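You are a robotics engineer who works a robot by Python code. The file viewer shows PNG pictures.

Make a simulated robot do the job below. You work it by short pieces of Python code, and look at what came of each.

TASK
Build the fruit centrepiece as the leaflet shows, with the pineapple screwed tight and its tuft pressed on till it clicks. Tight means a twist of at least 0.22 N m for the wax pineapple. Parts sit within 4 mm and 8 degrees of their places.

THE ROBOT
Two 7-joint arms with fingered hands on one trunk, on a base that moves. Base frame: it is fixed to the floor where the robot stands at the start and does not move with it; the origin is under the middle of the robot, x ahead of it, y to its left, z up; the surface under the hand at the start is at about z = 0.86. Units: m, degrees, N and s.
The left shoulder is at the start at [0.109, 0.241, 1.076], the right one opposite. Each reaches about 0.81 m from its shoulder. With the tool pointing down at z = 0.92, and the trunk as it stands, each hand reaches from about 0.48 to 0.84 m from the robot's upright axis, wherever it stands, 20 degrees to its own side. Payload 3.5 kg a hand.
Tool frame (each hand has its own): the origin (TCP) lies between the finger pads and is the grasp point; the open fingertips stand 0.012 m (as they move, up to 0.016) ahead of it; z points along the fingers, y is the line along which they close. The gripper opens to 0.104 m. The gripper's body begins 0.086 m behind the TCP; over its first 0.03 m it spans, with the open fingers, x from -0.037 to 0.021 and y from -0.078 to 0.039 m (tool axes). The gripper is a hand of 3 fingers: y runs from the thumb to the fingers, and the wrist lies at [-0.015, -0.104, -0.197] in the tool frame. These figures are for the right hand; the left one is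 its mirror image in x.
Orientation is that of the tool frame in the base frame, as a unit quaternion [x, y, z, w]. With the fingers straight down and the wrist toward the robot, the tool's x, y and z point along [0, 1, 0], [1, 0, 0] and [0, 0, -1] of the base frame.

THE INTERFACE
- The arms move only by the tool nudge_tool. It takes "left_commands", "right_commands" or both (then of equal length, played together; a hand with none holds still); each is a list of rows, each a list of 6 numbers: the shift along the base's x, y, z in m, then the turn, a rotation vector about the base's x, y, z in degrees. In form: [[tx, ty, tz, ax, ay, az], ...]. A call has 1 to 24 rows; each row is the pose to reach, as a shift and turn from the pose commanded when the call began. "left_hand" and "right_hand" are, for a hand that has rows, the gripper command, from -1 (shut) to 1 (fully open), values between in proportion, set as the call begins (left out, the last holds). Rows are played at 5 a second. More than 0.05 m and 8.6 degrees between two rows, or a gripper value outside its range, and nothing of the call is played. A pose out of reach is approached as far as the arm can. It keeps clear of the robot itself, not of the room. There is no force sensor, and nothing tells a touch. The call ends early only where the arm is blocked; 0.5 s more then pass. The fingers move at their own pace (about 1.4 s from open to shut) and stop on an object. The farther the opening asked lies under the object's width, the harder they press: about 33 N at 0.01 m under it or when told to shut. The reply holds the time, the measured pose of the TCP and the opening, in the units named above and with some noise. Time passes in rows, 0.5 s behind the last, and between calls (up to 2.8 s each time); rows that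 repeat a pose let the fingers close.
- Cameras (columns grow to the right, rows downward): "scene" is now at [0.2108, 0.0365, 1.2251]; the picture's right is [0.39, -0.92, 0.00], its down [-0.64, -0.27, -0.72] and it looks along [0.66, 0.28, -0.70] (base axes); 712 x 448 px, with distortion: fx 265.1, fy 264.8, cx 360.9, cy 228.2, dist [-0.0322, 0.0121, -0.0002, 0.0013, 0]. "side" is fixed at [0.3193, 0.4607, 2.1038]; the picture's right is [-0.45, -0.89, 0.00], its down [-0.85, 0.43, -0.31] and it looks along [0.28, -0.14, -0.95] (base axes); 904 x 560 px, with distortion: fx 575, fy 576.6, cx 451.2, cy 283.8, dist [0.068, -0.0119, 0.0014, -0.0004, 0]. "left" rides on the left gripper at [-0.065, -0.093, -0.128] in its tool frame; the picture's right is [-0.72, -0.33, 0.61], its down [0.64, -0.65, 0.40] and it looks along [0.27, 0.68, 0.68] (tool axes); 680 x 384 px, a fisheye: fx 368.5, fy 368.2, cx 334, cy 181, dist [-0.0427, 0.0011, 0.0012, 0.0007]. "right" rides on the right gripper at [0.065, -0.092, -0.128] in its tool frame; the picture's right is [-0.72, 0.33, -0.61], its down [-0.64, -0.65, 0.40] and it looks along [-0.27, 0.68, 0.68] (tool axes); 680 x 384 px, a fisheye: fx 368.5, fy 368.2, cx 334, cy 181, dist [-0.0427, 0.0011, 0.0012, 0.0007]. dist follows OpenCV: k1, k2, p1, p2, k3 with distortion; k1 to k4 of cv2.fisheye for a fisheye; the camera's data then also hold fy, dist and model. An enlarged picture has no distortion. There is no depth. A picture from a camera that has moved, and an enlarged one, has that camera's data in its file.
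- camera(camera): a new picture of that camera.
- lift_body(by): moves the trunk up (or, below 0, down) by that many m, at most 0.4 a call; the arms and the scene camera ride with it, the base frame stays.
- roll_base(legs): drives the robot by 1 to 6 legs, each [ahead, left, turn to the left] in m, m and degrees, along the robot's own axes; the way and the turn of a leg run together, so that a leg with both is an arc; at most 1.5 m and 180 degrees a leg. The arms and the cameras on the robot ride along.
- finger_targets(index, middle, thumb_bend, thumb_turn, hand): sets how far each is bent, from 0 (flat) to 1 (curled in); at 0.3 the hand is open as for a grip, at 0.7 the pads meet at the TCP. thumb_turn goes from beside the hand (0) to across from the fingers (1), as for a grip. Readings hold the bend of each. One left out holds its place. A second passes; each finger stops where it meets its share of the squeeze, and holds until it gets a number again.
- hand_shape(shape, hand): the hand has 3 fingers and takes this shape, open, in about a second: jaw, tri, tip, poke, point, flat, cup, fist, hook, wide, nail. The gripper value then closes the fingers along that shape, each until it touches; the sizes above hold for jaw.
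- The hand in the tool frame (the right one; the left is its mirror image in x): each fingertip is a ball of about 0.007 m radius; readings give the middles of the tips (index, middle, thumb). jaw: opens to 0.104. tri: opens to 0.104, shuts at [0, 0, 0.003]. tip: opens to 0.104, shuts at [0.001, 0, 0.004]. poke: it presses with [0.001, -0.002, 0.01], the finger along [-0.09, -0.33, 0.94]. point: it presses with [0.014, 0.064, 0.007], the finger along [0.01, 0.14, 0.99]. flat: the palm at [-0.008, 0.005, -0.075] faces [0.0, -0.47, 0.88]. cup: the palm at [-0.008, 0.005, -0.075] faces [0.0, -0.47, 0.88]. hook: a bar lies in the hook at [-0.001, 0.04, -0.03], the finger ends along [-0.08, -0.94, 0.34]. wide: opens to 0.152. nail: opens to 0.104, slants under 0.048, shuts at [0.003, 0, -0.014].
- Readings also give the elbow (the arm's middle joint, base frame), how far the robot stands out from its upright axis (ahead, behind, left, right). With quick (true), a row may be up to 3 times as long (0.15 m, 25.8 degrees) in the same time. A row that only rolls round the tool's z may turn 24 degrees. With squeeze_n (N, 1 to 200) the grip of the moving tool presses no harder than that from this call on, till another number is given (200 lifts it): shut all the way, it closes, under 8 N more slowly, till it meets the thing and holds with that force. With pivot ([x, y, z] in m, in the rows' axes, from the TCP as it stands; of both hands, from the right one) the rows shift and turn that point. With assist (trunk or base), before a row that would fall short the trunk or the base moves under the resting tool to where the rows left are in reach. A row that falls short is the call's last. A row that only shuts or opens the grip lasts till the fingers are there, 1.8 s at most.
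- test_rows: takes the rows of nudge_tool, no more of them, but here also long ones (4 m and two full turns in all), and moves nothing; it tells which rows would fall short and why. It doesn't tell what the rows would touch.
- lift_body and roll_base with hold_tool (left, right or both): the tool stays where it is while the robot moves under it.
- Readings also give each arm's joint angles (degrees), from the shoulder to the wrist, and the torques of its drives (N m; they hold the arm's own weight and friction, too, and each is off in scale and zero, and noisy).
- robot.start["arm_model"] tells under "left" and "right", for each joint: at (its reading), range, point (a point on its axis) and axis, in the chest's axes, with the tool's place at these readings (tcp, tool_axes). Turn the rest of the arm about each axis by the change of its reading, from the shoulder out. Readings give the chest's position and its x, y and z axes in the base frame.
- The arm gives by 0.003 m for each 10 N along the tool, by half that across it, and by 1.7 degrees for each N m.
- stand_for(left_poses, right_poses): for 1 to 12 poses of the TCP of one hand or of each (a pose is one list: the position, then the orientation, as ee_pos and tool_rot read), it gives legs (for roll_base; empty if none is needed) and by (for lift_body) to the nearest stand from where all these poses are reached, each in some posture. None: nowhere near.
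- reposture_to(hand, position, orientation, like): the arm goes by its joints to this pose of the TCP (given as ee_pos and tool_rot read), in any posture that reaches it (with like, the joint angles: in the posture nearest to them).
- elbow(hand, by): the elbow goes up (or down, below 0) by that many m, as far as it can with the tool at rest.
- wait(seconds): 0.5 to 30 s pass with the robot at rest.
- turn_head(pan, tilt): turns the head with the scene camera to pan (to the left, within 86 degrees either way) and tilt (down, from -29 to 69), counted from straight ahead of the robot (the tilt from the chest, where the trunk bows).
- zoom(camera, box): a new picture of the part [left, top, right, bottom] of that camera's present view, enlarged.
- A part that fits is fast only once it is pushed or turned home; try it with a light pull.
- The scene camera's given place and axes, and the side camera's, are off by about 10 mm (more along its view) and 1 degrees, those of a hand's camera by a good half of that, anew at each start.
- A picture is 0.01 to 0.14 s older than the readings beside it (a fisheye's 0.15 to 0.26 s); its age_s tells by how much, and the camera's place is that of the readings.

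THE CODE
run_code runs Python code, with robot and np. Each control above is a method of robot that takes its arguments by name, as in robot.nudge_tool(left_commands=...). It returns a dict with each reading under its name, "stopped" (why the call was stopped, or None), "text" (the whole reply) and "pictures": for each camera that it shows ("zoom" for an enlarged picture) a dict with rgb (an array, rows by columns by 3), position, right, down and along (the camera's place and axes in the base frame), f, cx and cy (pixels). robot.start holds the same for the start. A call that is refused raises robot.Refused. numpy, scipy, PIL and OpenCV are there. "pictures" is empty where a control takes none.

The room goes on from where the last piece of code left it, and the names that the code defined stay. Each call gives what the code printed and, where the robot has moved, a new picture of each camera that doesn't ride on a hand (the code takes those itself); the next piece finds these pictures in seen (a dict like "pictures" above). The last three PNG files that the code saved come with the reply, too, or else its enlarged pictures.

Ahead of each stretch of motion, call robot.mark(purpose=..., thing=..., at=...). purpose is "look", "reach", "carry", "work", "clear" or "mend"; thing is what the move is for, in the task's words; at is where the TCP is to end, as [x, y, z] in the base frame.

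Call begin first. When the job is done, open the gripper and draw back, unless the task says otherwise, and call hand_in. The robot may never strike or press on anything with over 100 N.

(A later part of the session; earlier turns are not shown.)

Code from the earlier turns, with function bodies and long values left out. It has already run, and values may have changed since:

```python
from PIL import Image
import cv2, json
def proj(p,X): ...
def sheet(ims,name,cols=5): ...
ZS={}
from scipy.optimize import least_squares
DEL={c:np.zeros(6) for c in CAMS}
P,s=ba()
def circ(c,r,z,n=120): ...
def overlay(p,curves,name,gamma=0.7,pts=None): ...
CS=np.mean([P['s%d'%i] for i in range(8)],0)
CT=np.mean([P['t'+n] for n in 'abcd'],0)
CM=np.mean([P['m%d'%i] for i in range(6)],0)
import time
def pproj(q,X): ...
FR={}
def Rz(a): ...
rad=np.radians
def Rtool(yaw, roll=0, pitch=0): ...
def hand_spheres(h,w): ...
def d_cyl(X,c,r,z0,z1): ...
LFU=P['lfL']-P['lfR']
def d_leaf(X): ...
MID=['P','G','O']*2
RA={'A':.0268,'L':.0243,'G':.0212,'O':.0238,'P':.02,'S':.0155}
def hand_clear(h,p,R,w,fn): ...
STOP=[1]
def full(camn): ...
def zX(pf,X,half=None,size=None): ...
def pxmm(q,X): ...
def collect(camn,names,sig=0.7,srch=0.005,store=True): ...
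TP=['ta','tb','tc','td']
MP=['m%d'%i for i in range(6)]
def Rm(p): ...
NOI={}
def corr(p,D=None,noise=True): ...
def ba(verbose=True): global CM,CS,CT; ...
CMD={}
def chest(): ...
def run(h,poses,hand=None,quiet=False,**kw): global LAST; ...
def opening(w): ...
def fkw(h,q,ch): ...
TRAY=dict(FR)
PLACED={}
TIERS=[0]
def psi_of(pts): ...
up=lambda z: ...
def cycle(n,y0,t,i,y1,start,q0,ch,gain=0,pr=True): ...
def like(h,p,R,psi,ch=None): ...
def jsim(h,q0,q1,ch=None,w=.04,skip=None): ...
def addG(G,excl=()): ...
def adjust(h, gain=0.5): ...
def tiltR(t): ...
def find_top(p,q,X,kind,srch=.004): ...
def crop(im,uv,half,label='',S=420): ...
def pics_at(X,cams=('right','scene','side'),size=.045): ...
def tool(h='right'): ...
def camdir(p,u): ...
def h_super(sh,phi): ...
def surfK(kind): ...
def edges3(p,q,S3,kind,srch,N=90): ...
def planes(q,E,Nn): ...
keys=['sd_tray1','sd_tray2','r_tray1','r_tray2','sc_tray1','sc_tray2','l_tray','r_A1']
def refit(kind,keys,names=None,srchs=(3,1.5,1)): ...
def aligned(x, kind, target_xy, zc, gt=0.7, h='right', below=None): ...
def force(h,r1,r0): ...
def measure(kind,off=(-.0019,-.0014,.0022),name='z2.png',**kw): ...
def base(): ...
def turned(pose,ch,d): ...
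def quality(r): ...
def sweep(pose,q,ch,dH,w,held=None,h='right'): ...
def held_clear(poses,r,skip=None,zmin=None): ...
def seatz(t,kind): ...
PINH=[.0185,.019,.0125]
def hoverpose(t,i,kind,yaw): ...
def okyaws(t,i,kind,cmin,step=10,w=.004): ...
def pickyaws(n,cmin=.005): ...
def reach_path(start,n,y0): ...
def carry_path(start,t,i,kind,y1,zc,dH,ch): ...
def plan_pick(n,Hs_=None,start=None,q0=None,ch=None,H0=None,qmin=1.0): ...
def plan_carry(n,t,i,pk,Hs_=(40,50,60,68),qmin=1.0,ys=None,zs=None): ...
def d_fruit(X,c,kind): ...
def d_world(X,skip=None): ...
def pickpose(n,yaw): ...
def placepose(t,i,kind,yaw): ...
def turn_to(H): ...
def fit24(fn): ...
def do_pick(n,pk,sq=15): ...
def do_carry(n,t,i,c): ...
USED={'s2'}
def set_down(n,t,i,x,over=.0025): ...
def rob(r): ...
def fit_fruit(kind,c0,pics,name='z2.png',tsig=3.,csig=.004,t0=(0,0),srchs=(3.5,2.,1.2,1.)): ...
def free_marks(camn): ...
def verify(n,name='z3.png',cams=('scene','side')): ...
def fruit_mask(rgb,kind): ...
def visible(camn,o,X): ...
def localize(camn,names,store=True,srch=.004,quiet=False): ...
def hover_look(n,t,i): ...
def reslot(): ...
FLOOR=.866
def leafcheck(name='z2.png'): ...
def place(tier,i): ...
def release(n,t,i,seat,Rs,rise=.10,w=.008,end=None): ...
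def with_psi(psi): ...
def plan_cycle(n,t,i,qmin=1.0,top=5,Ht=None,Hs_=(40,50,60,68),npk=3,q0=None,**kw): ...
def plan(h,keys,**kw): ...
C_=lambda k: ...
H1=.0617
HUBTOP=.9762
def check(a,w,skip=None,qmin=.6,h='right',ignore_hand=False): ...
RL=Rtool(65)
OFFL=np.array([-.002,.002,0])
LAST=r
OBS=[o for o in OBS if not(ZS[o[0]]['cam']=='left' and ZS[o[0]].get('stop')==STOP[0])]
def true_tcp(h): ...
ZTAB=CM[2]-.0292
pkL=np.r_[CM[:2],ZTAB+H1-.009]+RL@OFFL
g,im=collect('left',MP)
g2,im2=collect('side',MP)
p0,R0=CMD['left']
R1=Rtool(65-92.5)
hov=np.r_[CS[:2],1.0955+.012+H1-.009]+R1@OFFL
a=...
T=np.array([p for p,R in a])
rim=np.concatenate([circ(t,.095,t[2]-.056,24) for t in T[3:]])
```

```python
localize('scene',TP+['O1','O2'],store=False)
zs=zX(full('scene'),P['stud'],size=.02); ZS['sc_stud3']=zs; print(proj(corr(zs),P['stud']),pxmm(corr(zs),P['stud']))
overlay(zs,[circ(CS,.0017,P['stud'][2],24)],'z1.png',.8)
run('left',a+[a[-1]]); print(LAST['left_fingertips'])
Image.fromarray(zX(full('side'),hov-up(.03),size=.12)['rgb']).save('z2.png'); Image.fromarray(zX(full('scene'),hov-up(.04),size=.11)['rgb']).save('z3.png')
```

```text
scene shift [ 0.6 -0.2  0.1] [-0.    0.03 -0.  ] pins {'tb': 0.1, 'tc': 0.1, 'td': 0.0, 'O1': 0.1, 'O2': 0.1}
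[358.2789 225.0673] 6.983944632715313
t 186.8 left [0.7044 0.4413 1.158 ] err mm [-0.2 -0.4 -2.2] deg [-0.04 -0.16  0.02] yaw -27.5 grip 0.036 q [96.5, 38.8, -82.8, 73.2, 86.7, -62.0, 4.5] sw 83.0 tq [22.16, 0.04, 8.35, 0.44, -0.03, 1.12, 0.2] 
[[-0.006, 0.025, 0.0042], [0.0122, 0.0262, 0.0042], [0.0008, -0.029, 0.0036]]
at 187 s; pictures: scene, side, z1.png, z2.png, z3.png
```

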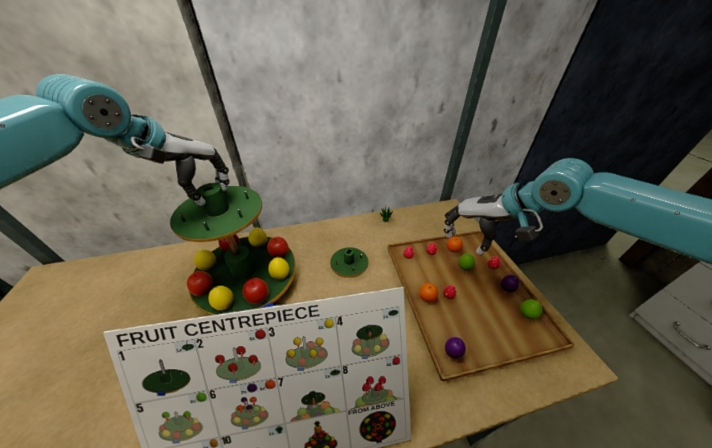

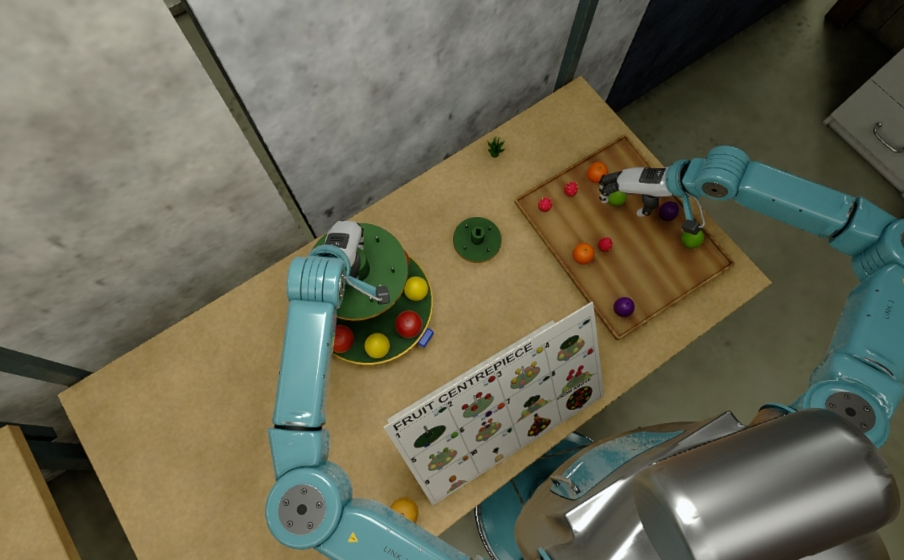

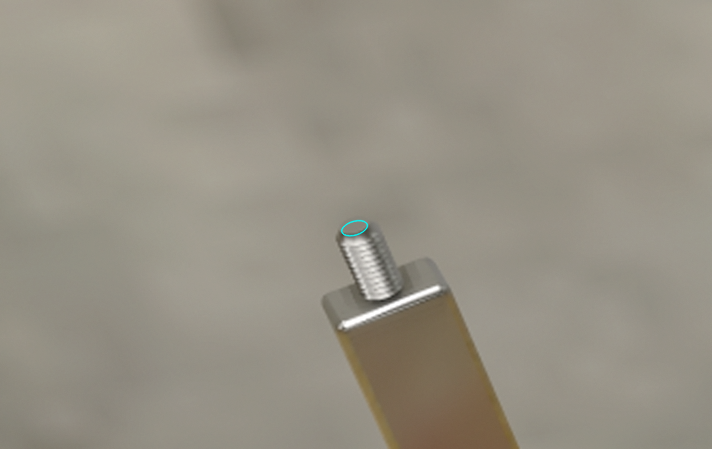

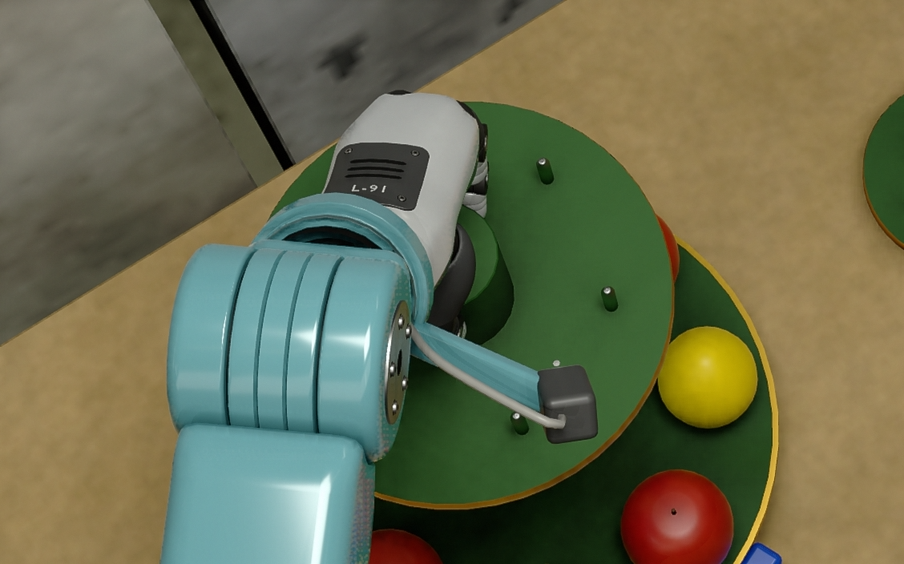

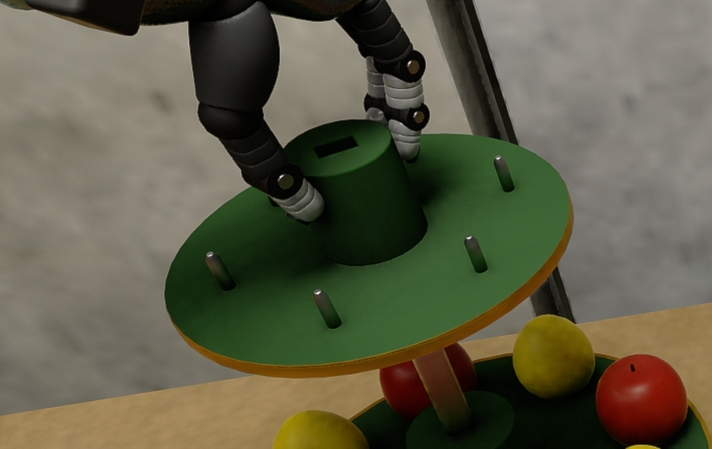

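```python
def vis_hand(camn,o,X,h,cyls=()):
    d=o-X; L=np.linalg.norm(d); ts=np.arange(.008,L-.04,.003); Y=X+ts[:,None]*d/L
    for c,r_,z0,z1 in cyls:
        if (d_cyl(Y,c,r_,z0,z1)<.002).any(): return False
    pt,Rt=tool(h); S=hand_spheres(h,max(LAST[h+'_grip_width']/2,.01)); S[-3,3]=.048; S[-2,3]=.017; S[-1,3]=.011
    if camn==h: S=S[:-2]
    C=pt+S[:,:3]@Rt.T; r=S[:,3]+.002
    pts=fkw(h,LAST[h+'_joint angles'],chest())[2]; u=np.linspace(0,1,12)[:,None]
    if camn!=h: C=np.r_[C,pts[1]+u*(pts[3]-pts[1]),pts[3]+u*(pts[5]-pts[3])]; r=np.r_[r,np.full(24,.047)]
    return bool((np.linalg.norm(Y[:,None]-C[None],axis=2)>r).all())
TIER={1:dict(n=6,r=.0662,h=.0292,hub=.0237,H=H1,a0=0),2:dict(n=4,r=.0382,h=.0227,hub=.015,H=.0495,a0=45)}
def tier_pts(t,x):
    m=TIER[t]; a=rad(m['a0']+np.arange(m['n'])*360/m['n']); L=np.c_[m['r']*np.cos(a),m['r']*np.sin(a),np.full(m['n'],m['h'])]
    return x[:3]+L@(tiltR(x[3:5])@Rz(x[5])).T
def fit_tier(t,x0,h,name='z1.png',srch=.004,marks=None,cams=None):
    m=TIER[t]; cams=cams or [h,'scene','side']; x=np.array(x0,float)
    if ('scene',STOP[0]) not in NOI: localize('scene',marks or TP+['O1','O2'],store=False)
    for rep in range(2):
        X=tier_pts(t,x); G_=[];IM=[]
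        for k in range(m['n']): P['h%d'%k]=X[k]
        for c in cams:
            o=corr(full(c))['position']; nm=['h%d'%k for k in range(m['n']) if h is None or vis_hand(c,o,X[k],h,[(x[:3],m['hub'],x[2],x[2]+m['H'])])]
            g,im=collect(c,nm,srch=srch if rep==0 else .003); G_+=g; IM+=im
        def f(y,robust=True):
            X=tier_pts(t,y); r=[]
            for k,n,u,_ in G_:
                c=ZS[k]['cam']; q=corr(ZS[k],{c:DEL[c]+(y[6:12] if c==h else 0)}); Xi=X[int(n[1])]; e=(pproj(q,Xi[None])[0]-u)/pxmm(q,Xi)/.15; r.append(rob(e) if robust else e)
            return np.r_[np.concatenate(r),y[6:9]/.0015,y[9:12]/rad(.25),(y[:3]-x0[:3])/.005,(y[3:6]-x0[3:6])/rad(3)]
        sc_=[.001]*3+[.01]*3+[.001]*3+[.003]*3
        s=least_squares(lambda y:f(y,False),np.r_[x,np.zeros(6)],x_scale=sc_,loss='soft_l1',f_scale=2); s=least_squares(f,s.x,x_scale=sc_); x=s.x[:6]
    e=np.linalg.norm(f(s.x,False)[:2*len(G_)].reshape(-1,2),axis=1)*.15; cov=np.sqrt(np.diag(np.linalg.inv(s.jac.T@s.jac)))
    for k in range(m['n']): P.pop('h%d'%k)
    if name: sheet(IM,name,7)
    print('res',{ZS[g[0]]['cam'][:2]+g[1]:float(v.round(2)) for g,v in zip(G_,e)},'handcam',(s.x[6:9]*1000).round(1),np.degrees(s.x[9:12]).round(2))
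    print('bottom - axis (mm)',((x[:2]-CS[:2])*1000).round(2),'z %.4f'%x[2],'tilt',np.degrees(x[3:5]).round(2),'turn err %.2f'%((np.degrees(x[5])-MASTA+90)%180-90),'sd',(cov[:3]*1000).round(2),np.degrees(cov[3:6]).round(2))
    return x
MASTA=place(0,0)[1]+90; print(MASTA)
xt=fit_tier(1,np.r_[CS[:2],CMD['left'][0][2]-H1+.009-.001,0,0,rad(MASTA)],'left',srch=.006)
```

```text
-59.03872907924412
scene shift [ 0.7 -0.2  0.1] [ 0.01  0.04 -0.01] pins {'tb': 0.1, 'tc': 0.2, 'td': 0.0, 'O1': 0.1, 'O2': 0.1}
res {'leh0': 0.03, 'leh1': 2.1, 'leh4': 0.05, 'leh5': 0.05, 'sch0': 0.07, 'sch3': 0.02, 'sch4': 0.03, 'sch5': 0.04, 'sih0': 0.01, 'sih4': 0.04, 'sih5': 0.04} handcam [ 0.6 -0.3  0.8] [0.06 0.08 0.11]
bottom - axis (mm) [ 0.23 -0.69] z 1.1065 tilt [-0.26 -0.14] turn err -0.57 sd [0.15 0.1  0.14] [0.12 0.14 0.08]
at 187 s; pictures: z1.png
```

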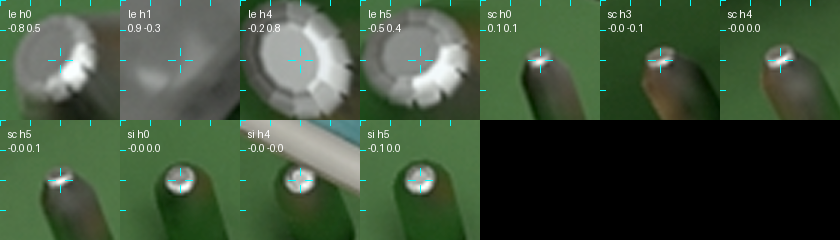

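```python
def tier_target(x,z,h,gt=1.0):
    p0,R0=CMD[h]; dth=rad((MASTA-np.degrees(x[5])+90)%180-90); Rc=Rz(dth)@tiltR(-gt*x[3:5]); return np.r_[CS[:2],z]+Rc@(p0-x[:3]),Rc@R0
SHO_Z=CS[2]+.1525
p1,R1=tier_target(xt,SHO_Z+.003,'left'); r0=LAST
run('left',plan('left',[(p1+up(.014),R1),(p1,R1)],v=.008,blend=.004,slow_end=.003)+[(p1,R1)])
print(force('left',LAST,r0)[:3])
xt=fit_tier(1,np.r_[CS[:2],SHO_Z+.003,0,0,rad(MASTA)],'left')
```

```text
t 187.9 left [0.7051 0.4419 1.1371] err mm [ 0.6 -0.3 -2.1] deg [0.19 0.   0.01] yaw -26.9 grip 0.036 q [94.5, 38.6, -83.4, 73.1, 85.1, -60.5, 5.1] sw 85.0 tq [21.86, 0.15, 8.28, 0.56, -0.01, 1.09, 0.16] 
[-0.6236  0.1715 -0.4452]
scene shift [ 0.7 -0.2  0.2] [-0.    0.03 -0.01] pins {'tb': 0.0, 'tc': 0.1, 'td': 0.1, 'O1': 0.1, 'O2': 0.1}
res {'leh0': 0.04, 'leh1': 2.28, 'leh4': 0.02, 'leh5': 0.05, 'sch0': 0.09, 'sch3': 0.03, 'sch4': 0.11, 'sch5': 0.17, 'sih0': 0.03, 'sih4': 0.02, 'sih5': 0.08} handcam [0.5 1.2 0.6] [-0.05  0.07  0.08]
bottom - axis (mm) [1.2  0.86] z 1.0852 tilt [0.38 0.29] turn err -0.07 sd [0.15 0.1  0.15] [0.14 0.15 0.08]
at 188 s; pictures: scene, side, z1.png
```

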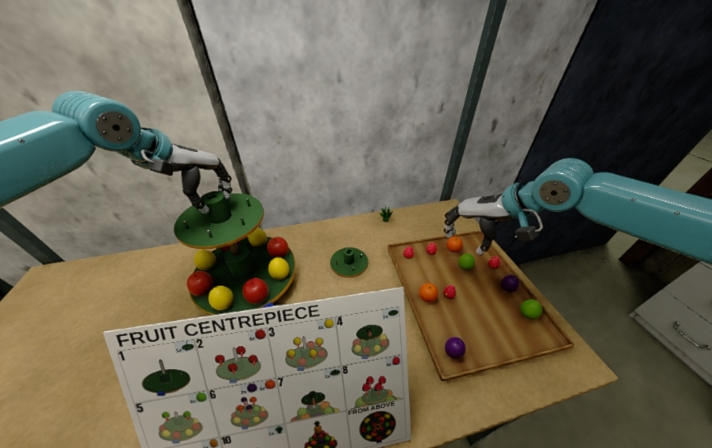

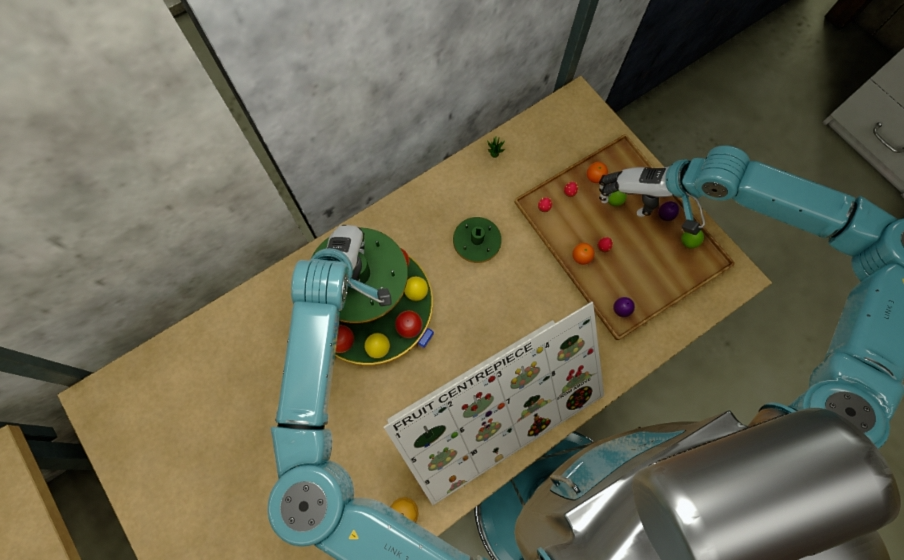

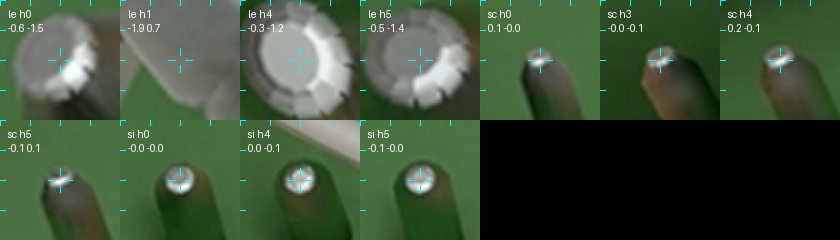

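```python
p1,R1=tier_target(xt,SHO_Z+.002,'left',gt=.5); p1[:2]=CMD['left'][0][:2]+.85*(p1[:2]-CMD['left'][0][:2])
run('left',[(p1,R1)]*2)
xt=fit_tier(1,np.r_[CS[:2],SHO_Z+.002,0,0,rad(MASTA)],'left')
```

```text
t 188.7 left [0.7033 0.4407 1.138 ] err mm [-0.1 -0.9 -0.5] deg [-0.01 -0.09  0.04] yaw -26.8 grip 0.036 q [94.3, 39.0, -83.2, 73.8, 85.0, -60.1, 5.4] sw 84.0 tq [22.61, -0.63, 8.38, -0.22, 0.08, 0.91, 0.12] 
scene shift [ 0.6 -0.1  0.1] [ 0.01  0.04 -0.02] pins {'tb': 0.1, 'tc': 0.0, 'td': 0.1, 'O1': 0.1, 'O2': 0.0}
res {'leh0': 0.04, 'leh1': 2.34, 'leh4': 0.01, 'leh5': 0.02, 'sch0': 0.01, 'sch3': 0.02, 'sch4': 0.01, 'sch5': 0.11, 'sih0': 0.02, 'sih4': 0.05, 'sih5': 0.02} handcam [ 1.3  0.4 -0.4] [ 0.01  0.13 -0.02]
bottom - axis (mm) [ 0.65 -0.04] z 1.0848 tilt [ 0.07 -0.03] turn err -0.07 sd [0.15 0.1  0.14] [0.13 0.14 0.08]
at 189 s; pictures: scene, side, z1.png
```

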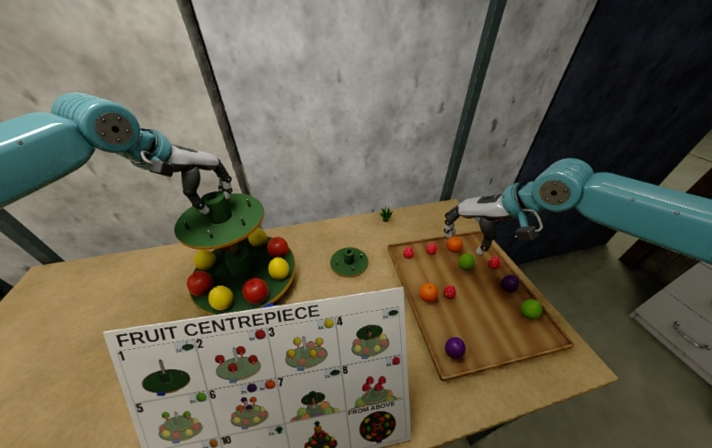

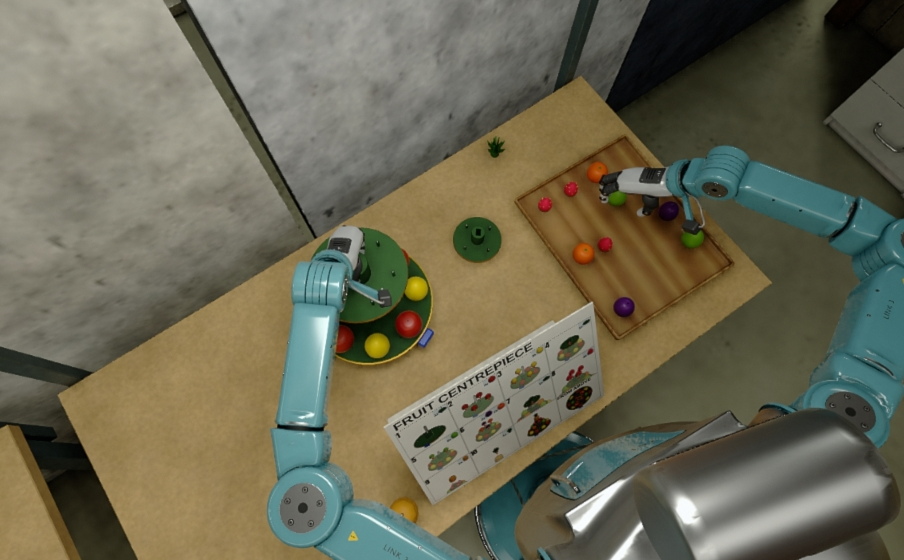

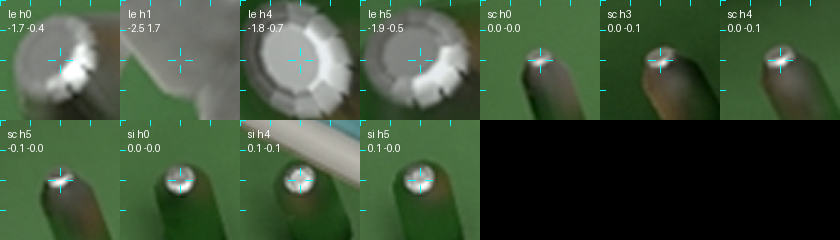

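```python
p1,R1=tier_target(xt,SHO_Z+.002,'left',gt=.3); r0=LAST
run('left',[(p1+up(z),R1) for z in [-.0005,-.002,-.004,-.007,-.010,-.010]]); print(force('left',LAST,r0))
xt=fit_tier(1,np.r_[CS[:2],SHO_Z-.006,0,0,rad(MASTA)],'left',srch=.006); print(SHO_Z)
```

```text
t 190.2 left [0.7037 0.442  1.1264] err mm [ 1.   0.3 -1.8] deg [ 0.01 -0.1  -0.03] yaw -26.8 grip 0.0362 q [93.1, 39.3, -83.4, 74.2, 84.3, -59.0, 5.6] sw 84.0 tq [21.21, -0.47, 8.51, -0.04, 0.07, 0.99, 0.13] 
[-0.6906  0.0191 -1.953  -0.1717 -0.3738  0.0385]
scene shift [ 0.7 -0.2  0.1] [0.   0.04 0.01] pins {'tb': 0.0, 'tc': 0.1, 'td': 0.1, 'O1': 0.1, 'O2': 0.1}
res {'leh0': 0.02, 'leh1': 2.41, 'leh4': 0.06, 'leh5': 0.05, 'sch0': 0.01, 'sch3': 0.04, 'sch4': 0.07, 'sch5': 0.06, 'sih0': 0.03, 'sih4': 0.08, 'sih5': 0.02} handcam [-0.4  1.1 -0.8] [-0.07  0.1   0.06]
bottom - axis (mm) [-0.32  0.48] z 1.0743 tilt [-0.35  0.17] turn err -0.04 sd [0.15 0.1  0.15] [0.13 0.15 0.08]
1.082488817297043
at 190 s; pictures: scene, side, z1.png
```

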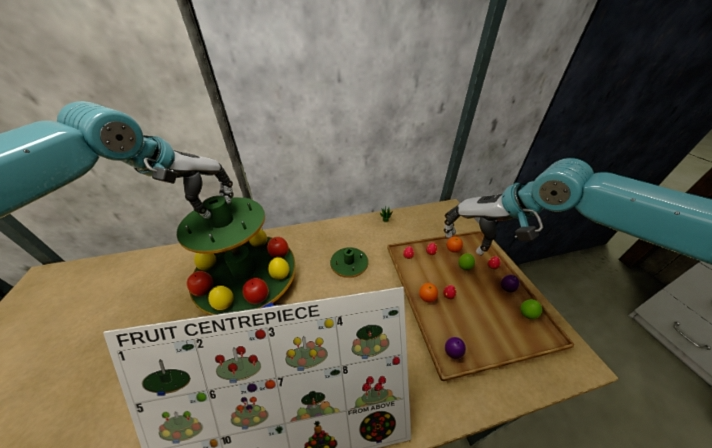

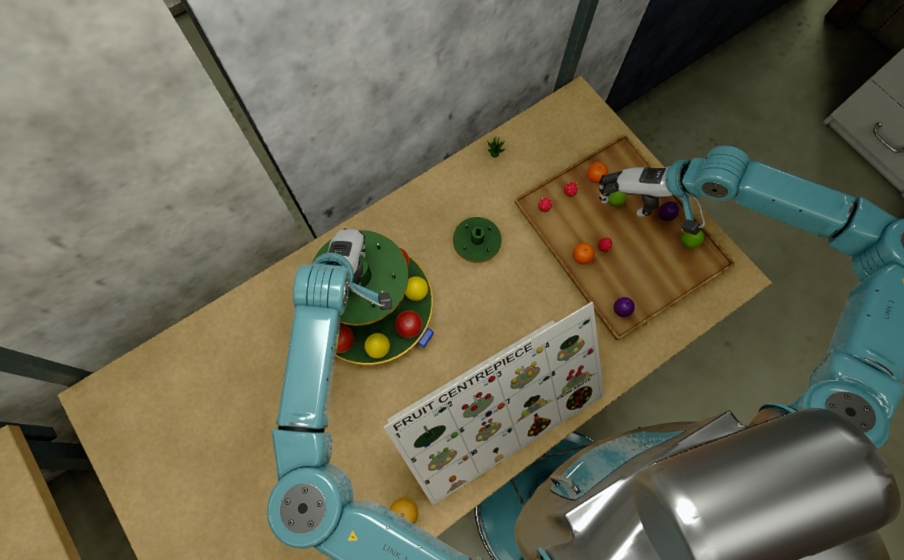

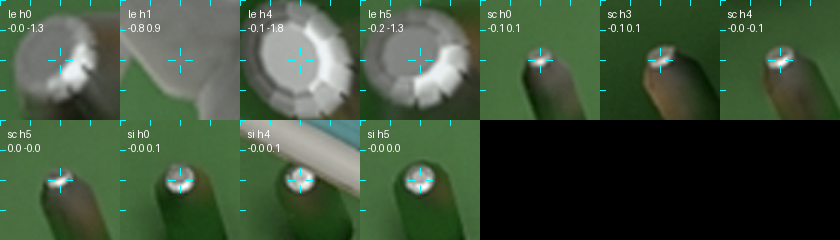

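```python
p1,R1=CMD['left']; dz=xt[2]-(CS[2]+.0462)+.002; pe=p1+[0,-.0003,-dz]
a=plan('left',[(pe,R1)],v=.009,slow_end=.0015,slow_start=.004); check(a,.024,h='left',ignore_hand=True)
run('left',a+[a[-1]]); print(force('left',LAST,r0))
xt=fit_tier(1,np.r_[CS[:2],CS[2]+.0462,0,0,rad(MASTA)],'left',srch=.005); print(CMD['left'][0][2]-p1[2])
Image.fromarray(zX(full('scene'),np.r_[CS[:2],1.04],size=.1)['rgb']).save('z2.png')
```

```text
n 13 hand -0.001 leaf 0.115 arm 0.076 margin 56(j6) err 0.000 dq 1 psi 85..88 end 88 L 0.501 [ 84.  39. -86.  73.  80. -48.   6.]
t 193.0 left [0.7039 0.4413 1.0265] err mm [ 1.2 -0.1 -1.5] deg [ 0.01 -0.1  -0.03] yaw -26.8 grip 0.0365 q [83.3, 38.4, -86.2, 72.4, 79.6, -48.0, 5.4] sw 87.0 tq [21.21, 0.28, 8.05, 0.95, 0.07, 0.92, 0.16] 
[-6.6526  0.1456 -1.074  -0.1125 -1.3872  0.3864]
scene shift [ 0.6 -0.1  0.1] [ 0.    0.03 -0.03] pins {'tb': 0.1, 'tc': 0.1, 'td': 0.0, 'O1': 0.0, 'O2': 0.0}
res {'leh0': 0.03, 'leh1': 3.18, 'leh4': 0.03, 'leh5': 0.03, 'sch0': 0.01, 'sch3': 0.03, 'sch4': 0.05, 'sch5': 0.05, 'sih0': 0.01, 'sih4': 1.43, 'sih5': 0.1} handcam [ 0.7 -0.  -0.7] [-0.03 -0.04 -0.1 ]
bottom - axis (mm) [ 0.1  -0.32] z 0.9745 tilt [ 0.06 -0.17] turn err -0.61 sd [0.19 0.11 0.2 ] [0.15 0.17 0.1 ]
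-0.10013762884509969
at 193 s; pictures: scene, side, z1.png, z2.png
```

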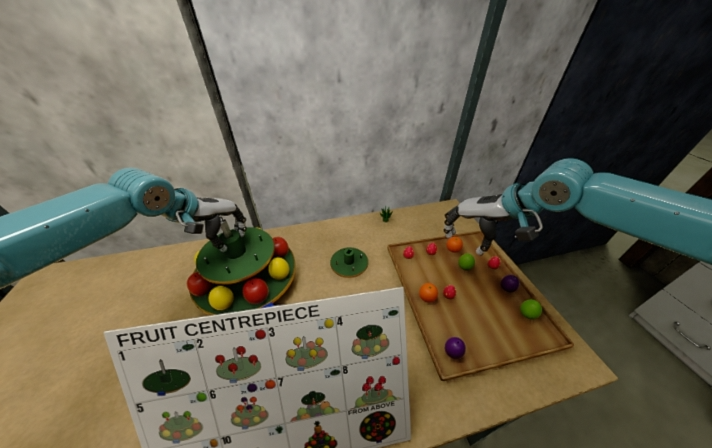

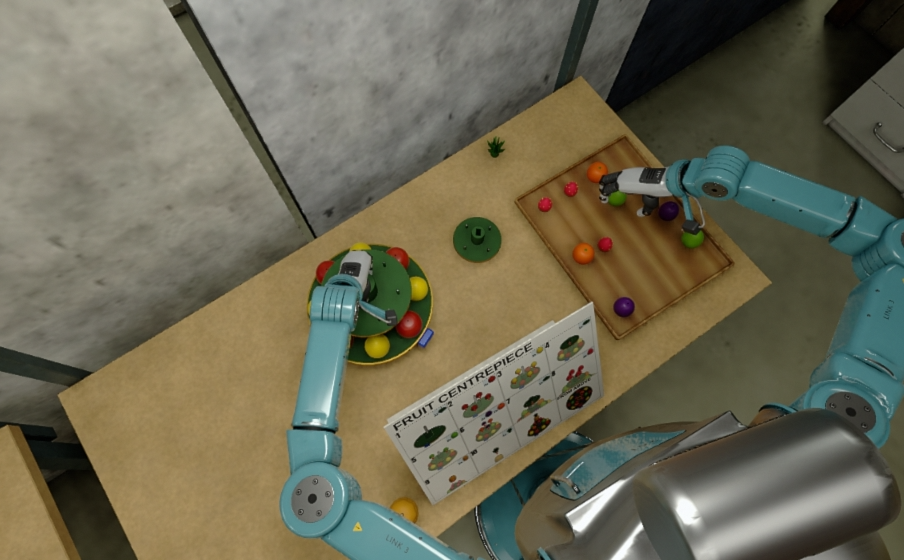

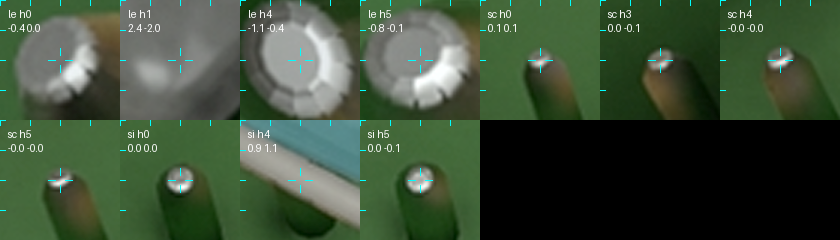

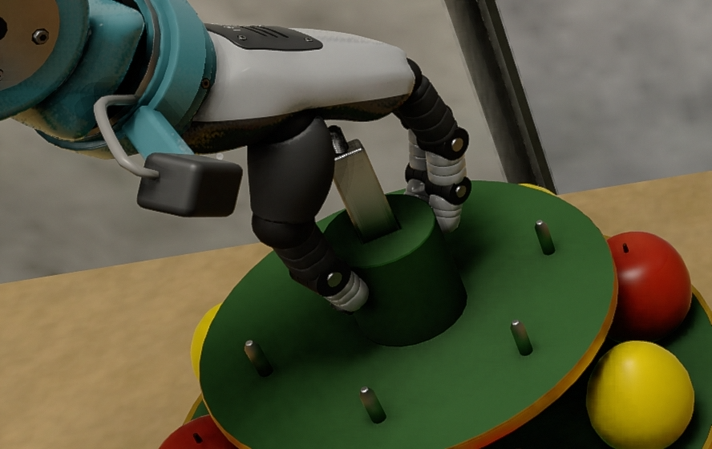

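```python
robot.mark(purpose='work',thing='middle tier',at=(CMD['left'][0]-up(.003)).tolist())
r0=LAST; p1,R1=CMD['left']; run('left',[(p1-up(z),R1) for z in [.002,.004,.004]]); print(force('left',LAST,r0))
xt=fit_tier(1,xt,'left',srch=.004)
```

```text
t 193.7 left [0.7041 0.4413 1.0261] err mm [ 1.4 -0.1  2.1] deg [-0.02 -0.26 -0.03] yaw -26.8 grip 0.0368 q [83.1, 38.4, -86.1, 72.2, 79.6, -47.8, 5.3] sw 87.0 tq [16.59, -0.26, 5.78, 0.39, 0.18, 0.32, 0.1] 
[ 2.4723 -0.3253 -7.9613 -0.2124  0.3662 -0.2326]
scene shift [ 0.6 -0.2 -0. ] [ 0.01  0.03 -0.01] pins {'tb': 0.1, 'tc': 0.0, 'td': 0.1, 'O1': 0.1, 'O2': 0.1}
res {'leh0': 0.01, 'leh1': 3.91, 'leh4': 0.04, 'leh5': 0.04, 'sch0': 0.18, 'sch3': 0.17, 'sch4': 0.04, 'sch5': 0.05, 'sih0': 0.08, 'sih4': 2.46, 'sih5': 0.04} handcam [-0.   1.5 -0.5] [-0.12  0.05  0.1 ]
bottom - axis (mm) [-0.04 -0.31] z 0.9748 tilt [0.32 0.04] turn err 0.12 sd [0.22 0.13 0.24] [0.19 0.17 0.11]
at 194 s; pictures: scene, side, z1.png
```

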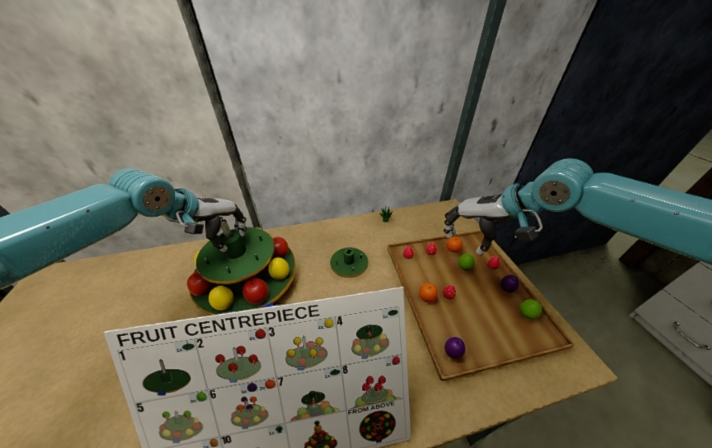

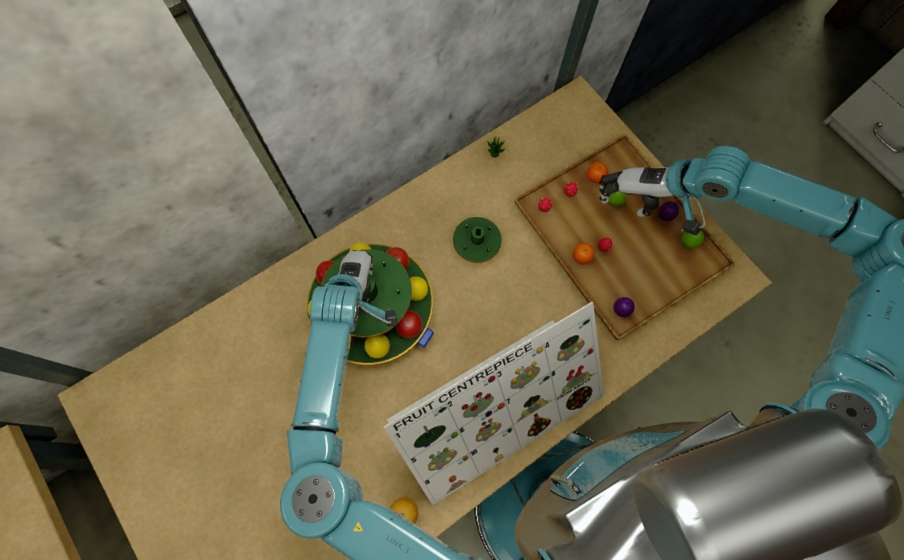

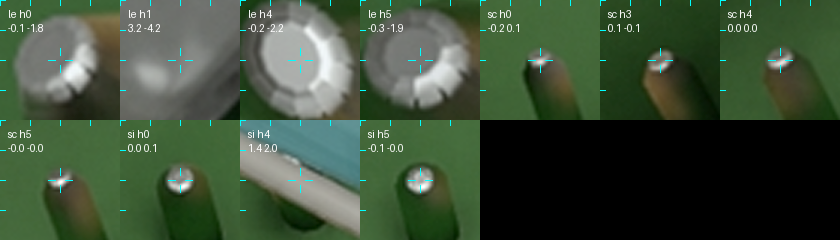

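```python
p1,R1=CMD['left']; park=np.array([.50,.64,1.27])
robot.mark(purpose='clear',thing='middle tier',at=park.tolist())
a=[(p1+up(.003),R1)]*2+plan('left',[(p1+up(.16),R1),(park,Rtool(0))],start=(p1+up(.003),R1),blend=.045,slow_start=.008,slow_end=.012); check(a,.03,h='left',ignore_hand=True)
run('left',a,hand=opening(.066))
xt=fit_tier(1,xt,None,cams=['scene','side']); XT1=xt.copy(); TIERS[0]=1
X=tier_pts(1,xt)
for k in range(6): P['u%d'%((k+1)%6)]=X[k]
a0=place(0,0)[1]
for k in range(6): d=P['u%d'%k]-CS; print(k,MID[k],P['u%d'%k],'angle from tab %.1f'%((np.degrees(np.arctan2(d[1],d[0]))-a0)%360))
# rectify the leaflet's top view to read the pattern
pf=full('scene'); lo=P['lfR']; dn=np.array([.3143-.4598,.0855-.0954,.859-1.1257]); 
z=zX(pf,lo+.12*LFU+.85*dn,size=.06); q=corr(z)
uu,vv=np.meshgrid(np.linspace(.30,-.02,600),np.linspace(.66,1.02,450)); W=lo+uu[...,None]*LFU+vv[...,None]*dn; uv=pproj(q,W.reshape(-1,3)).reshape(450,600,2).astype(np.float32)
Image.fromarray((255*(cv2.remap(z['rgb'],uv[...,0],uv[...,1],cv2.INTER_LINEAR)/255.)**.7).astype(np.uint8)).save('z2.png')
```

```text
n 16 hand -0.001 leaf 0.115 arm 0.075 margin 29(j6) err 0.000 dq 8 psi 71..87 end 71 L 0.387 [112.  82. -76. 108.  88. -86.  23.]
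t 197.3 left [0.5008 0.6395 1.268 ] err mm [ 0.8 -0.5 -2. ] deg [-0.08 -0.41  0.  ] yaw 0.0 grip 0.065 q [108.4, 82.7, -72.7, 109.4, 87.3, -85.3, 23.8] sw 67.0 tq [9.29, -3.11, 6.85, -1.39, -0.14, 0.63, 0.12] 
scene shift [ 0.7 -0.1  0.1] [ 0.01  0.04 -0.02] pins {'tb': 0.1, 'tc': 0.1, 'td': 0.0, 'O1': 0.0, 'O2': 0.1}
res {'sch0': 0.15, 'sch1': 0.18, 'sch2': 0.06, 'sch3': 0.16, 'sch4': 0.09, 'sch5': 0.03, 'sih0': 0.03, 'sih1': 0.06, 'sih2': 0.12, 'sih3': 0.06, 'sih4': 0.06, 'sih5': 0.08} handcam [0. 0. 0.] [0. 0. 0.]
bottom - axis (mm) [-0.15 -0.46] z 0.9744 tilt [-0.07  0.11] turn err 0.05 sd [0.11 0.08 0.14] [0.11 0.1  0.05]
0 P [0.6716 0.3861 1.0037] angle from tab 30.2
1 G [0.7377 0.3873 1.0036] angle from tab 89.8
2 O [0.7698 0.4452 1.0035] angle from tab 149.7
3 P [0.7357 0.5019 1.0035] angle from tab 209.9
4 G [0.6695 0.5007 1.0036] angle from tab 270.3
5 O [0.6375 0.4428 1.0037] angle from tab 330.4
at 197 s; pictures: scene, side, z1.png, z2.png
```

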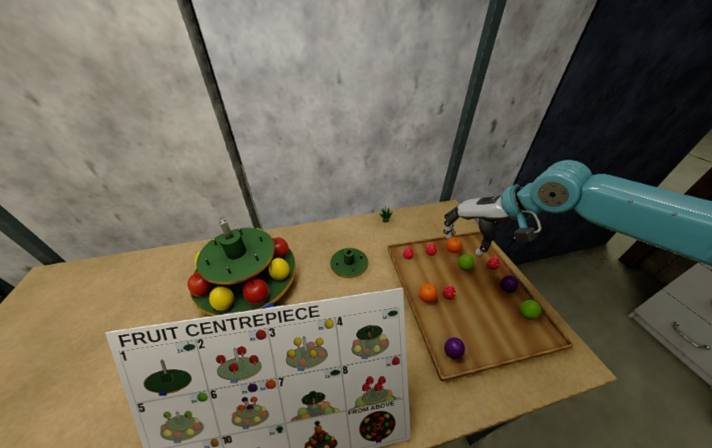

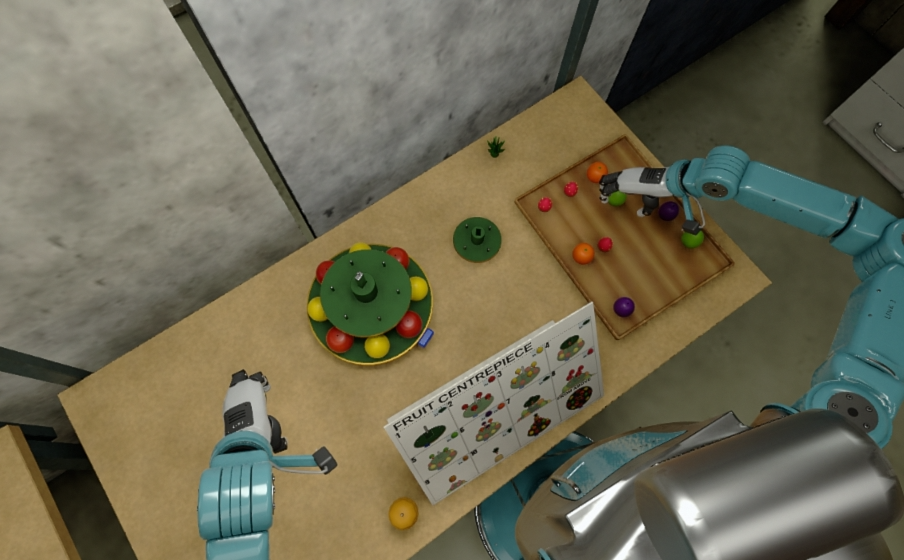

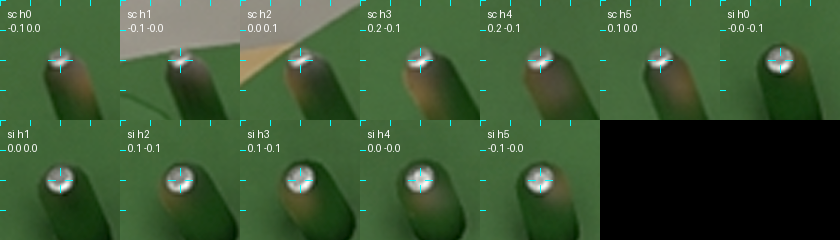

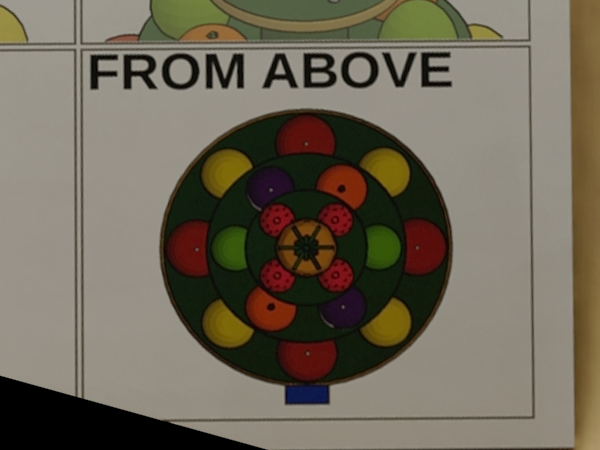

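```python
PINH[1]=.020; ZB1=XT1[2]; ZB2=ZB1+H1
def _dw(X,skip=None):
    d=np.minimum(d_cyl(X,CS,.009,.9,1.083),d_cyl(X,CS,.003,.9,1.0955)); d=np.minimum(d,np.minimum(d_cyl(X,CS,.03,.9,.975),d_cyl(X,CS,.135,.86,.911)))
    if TIERS[0]>=1: d=np.minimum(d,np.minimum(d_cyl(X,CS,.0925,ZB1,ZB1+.0095),d_cyl(X,CS,.024,.98,ZB2)))
    if TIERS[0]>=2: d=np.minimum(d,np.minimum(d_cyl(X,CS,.056,ZB2,ZB2+.009),d_cyl(X,CS,.015,1.04,ZB2+.0495)))
    elif skip!='top': d=np.minimum(d,np.minimum(d_cyl(X,CT,.056,.86,.882),d_cyl(X,CT,.015,.86,.909)))
    for n,c in list(TRAY.items())+list(PLACED.items()):
        if n!=skip: d=np.minimum(d,d_fruit(X,c,n[0]))
    return np.minimum(d,X[:,2]-.865)
pf=full('scene'); ZS['sc_t3']=zX(pf,np.array([.72,-.11,.885]),size=.11); ZS['sc_t4']=zX(pf,np.array([.58,-.25,.885]),size=.11); ZS['sc_t5']=zX(pf,np.array([.53,-.06,.885]),size=.11)
k2=keys[:-1]+['sc_t3','sc_t4','sc_t5']
for kind in 'GOP': refit(kind,k2)
def free_marks(camn):
    if TIERS[0]==1: m=['u%d'%k for k in range(6) if 'u%d'%k not in USED]
    else: m=['v%d'%k for k in range(4) if 'v%d'%k not in USED]
    return m+(['tb','tc','td'] if camn=='scene' and TIERS[0]<2 else [])
def okyaws(t,i,kind,cmin,step=10,w=.003,lo=-60,hi=171):
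    out=[]
    for y in range(lo,hi,step):
        p,R=placepose(t,i,kind,y); c=min(hand_clear('right',p+up(z),R,RA[kind]+w,lambda X:np.minimum(d_world(X),d_leaf(X)-.02)) for z in(0,.015,.04))
        if c>cmin: out.append((y,c))
    return out
def tmp(n,i): PLACED[n]=place(1,i)[0]+up(FR[n][2]-FLOOR)
sv=dict(PLACED)
pr_=lambda i,k:print(i,k,' '.join('%d:%.0f'%(y,c*1000) for y,c in okyaws(1,i,k,.002,5,lo=-50,hi=130)))
pr_(1,'G'); pr_(4,'G'); tmp('G1',1); tmp('G2',4); pr_(0,'P'); pr_(3,'P'); pr_(2,'O'); pr_(5,'O'); s2=dict(PLACED)
tmp('P1',0); tmp('P2',3); print('oranges last'); pr_(2,'O'); pr_(5,'O')
PLACED.clear(); PLACED.update(s2); tmp('O1',2); tmp('O2',5); print('plums last'); pr_(0,'P'); pr_(3,'P')
PLACED.clear(); PLACED.update(sv)
```

```text
G [25.4 24.7 23.8 25.  24.  22.2 21.3 22.  23.5 24.5 24.8] med 0.11 rmax 0.0222 at z 0.8833 top 0.9142 None {'G1': [0.6912, -0.177, 0.8895], 'G2': [0.5248, -0.2752, 0.8895]}
O [22.4 23.3 24.5 25.3 25.  23.9 23.6 23.9 24.  23.1 22.4] med 0.08 rmax 0.0239 at z 0.8823 top 0.9085 0.02119879277246996 {'O1': [0.7651, -0.1693, 0.8861], 'O2': [0.602, -0.0355, 0.8861]}
P [24.5 25.6 26.3 26.7 23.3 21.8 21.8 23.  24.4 25.3 25.5] med 0.10 rmax 0.0218 at z 0.8852 top 0.9113 0.026164286574101886 {'P1': [0.606, -0.2649, 0.8858], 'P2': [0.4547, -0.051, 0.8858]}
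1 G -30:4 -25:6 -20:9 -15:10 -10:10 -5:10 0:10 5:10 10:10 15:10 20:10 25:10 30:10 35:10 40:10 45:10 50:10 55:10 60:10 65:10 70:9 75:5 80:2
4 G -10:5 -5:8 0:10 5:10 10:10 15:10 20:10 25:10 30:10 35:10 40:10 45:10 50:10 55:10 60:10 65:10 70:10 75:10 80:10 85:10 90:8 95:5 100:3
0 P -50:11 -45:11 -40:8 -35:6 -30:4 0:2 105:2 110:5 115:9 120:11 125:11
3 P -50:11 -45:11 -40:11 -35:11 -30:11 -25:11 -20:10 -15:8 -10:7 -5:6 0:5 5:5 10:5 15:6 20:7 25:8 30:8 35:5 40:3 90:4 95:6 100:8 105:11 110:11 115:11 120:11 125:11
2 O -50:10 -45:10 -40:10 -35:9 -30:7 -25:4 30:3 35:5 40:8 45:6 50:5 55:4 60:3 65:3 70:3 75:4 80:5 85:7 90:8 95:10 100:10 105:10 110:10 115:10 120:10 125:10
5 O -50:9 -45:5 100:4 105:7 110:10 115:10 120:10 125:10
oranges last
2 O -50:3 -45:4 -40:5 -35:7 -30:7 -25:4 30:3 35:5 40:8 45:6 50:5 55:4 60:3 65:3 70:3 75:4 80:5 85:6 90:4
5 O 100:4 105:6 110:5 115:4 120:3 125:3
plums last
0 P -50:3 -45:4 -40:5 -35:6 -30:4 0:2
3 P -25:3 -20:5 -15:8 -10:7 -5:6 0:5 5:5 10:5 15:6 20:7 25:8 30:8 35:5 40:3 90:4 95:6 100:8 105:6 110:5 115:4 120:3 125:3
at 197 s; pictures: 945_zoom.png, 946_zoom.png, 947_zoom.png
```

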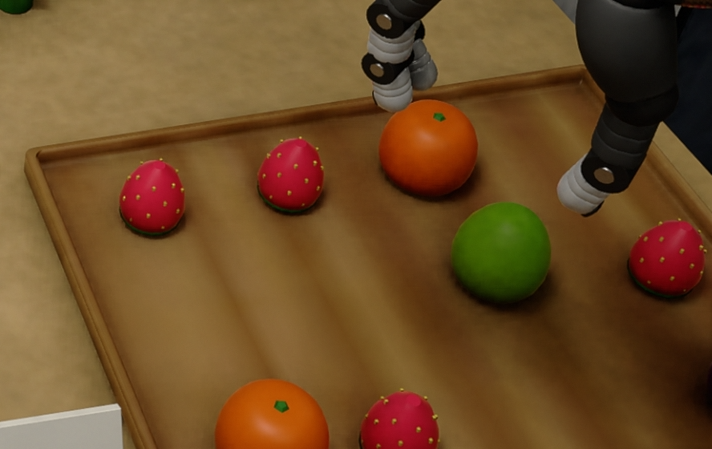

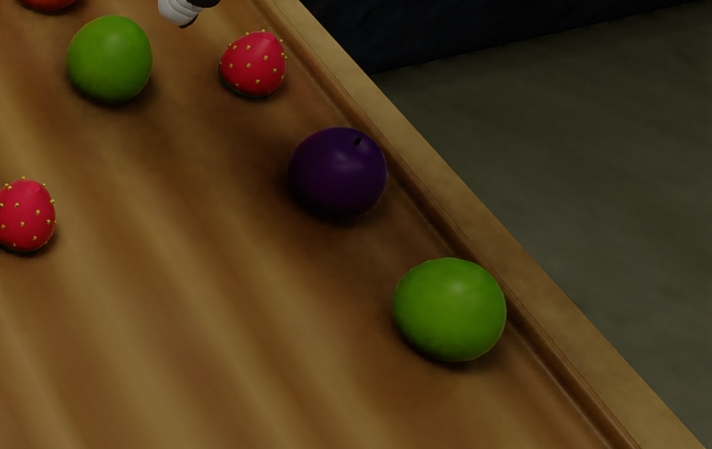

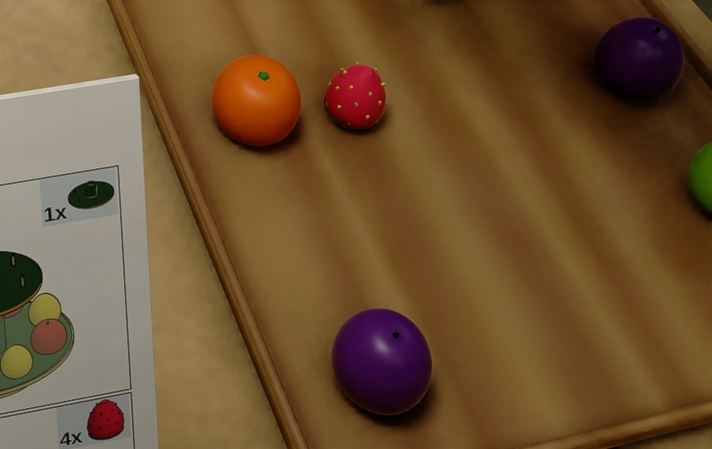

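```python
t0=time.time(); res=plan_cycle('G2',1,4,Ht=[base()[2]],Hs_=(42,48,55),npk=3,qmin=.8,ys=[(y,.01) for y in (20,40,60,80)],zs=[1.17]); print(time.time()-t0)
```

```text
G2 (1, 4) pick H 3 yaw 10 ql 2.0 clr 11 psi 119 | place H 55 yaw 60 zc 1.17 ql 2.0 clr 10 psi 87 | cost 10.1 [ 75.  52. -81.  89.  56. -53.  40.]
G2 (1, 4) pick H 3 yaw 0 ql 2.0 clr 11 psi 118 | place H 55 yaw 40 zc 1.17 ql 2.0 clr 10 psi 87 | cost 10.1 [ 76.  49. -83.  91.  45. -66.  66.]
G2 (1, 4) pick H 3 yaw 0 ql 2.0 clr 11 psi 118 | place H 55 yaw 60 zc 1.17 ql 2.0 clr 10 psi 87 | cost 10.1 [ 76.  52. -82.  89.  56. -53.  40.]
G2 (1, 4) pick H 3 yaw 30 ql 2.0 clr 11 psi 118 | place H 55 yaw 80 zc 1.17 ql 2.0 clr 10 psi 88 | cost 10.1 [ 76.  53. -82.  82.  77. -46.   6.]
G2 (1, 4) pick H 3 yaw 10 ql 2.0 clr 11 psi 119 | place H 42 yaw 40 zc 1.17 ql 2.0 clr 10 psi 83 | cost 10.3 [ 79.  26. -84.  73.  47. -62.  57.]
8.853968381881714
at 197 s; pictures: none, as the robot has not moved
```

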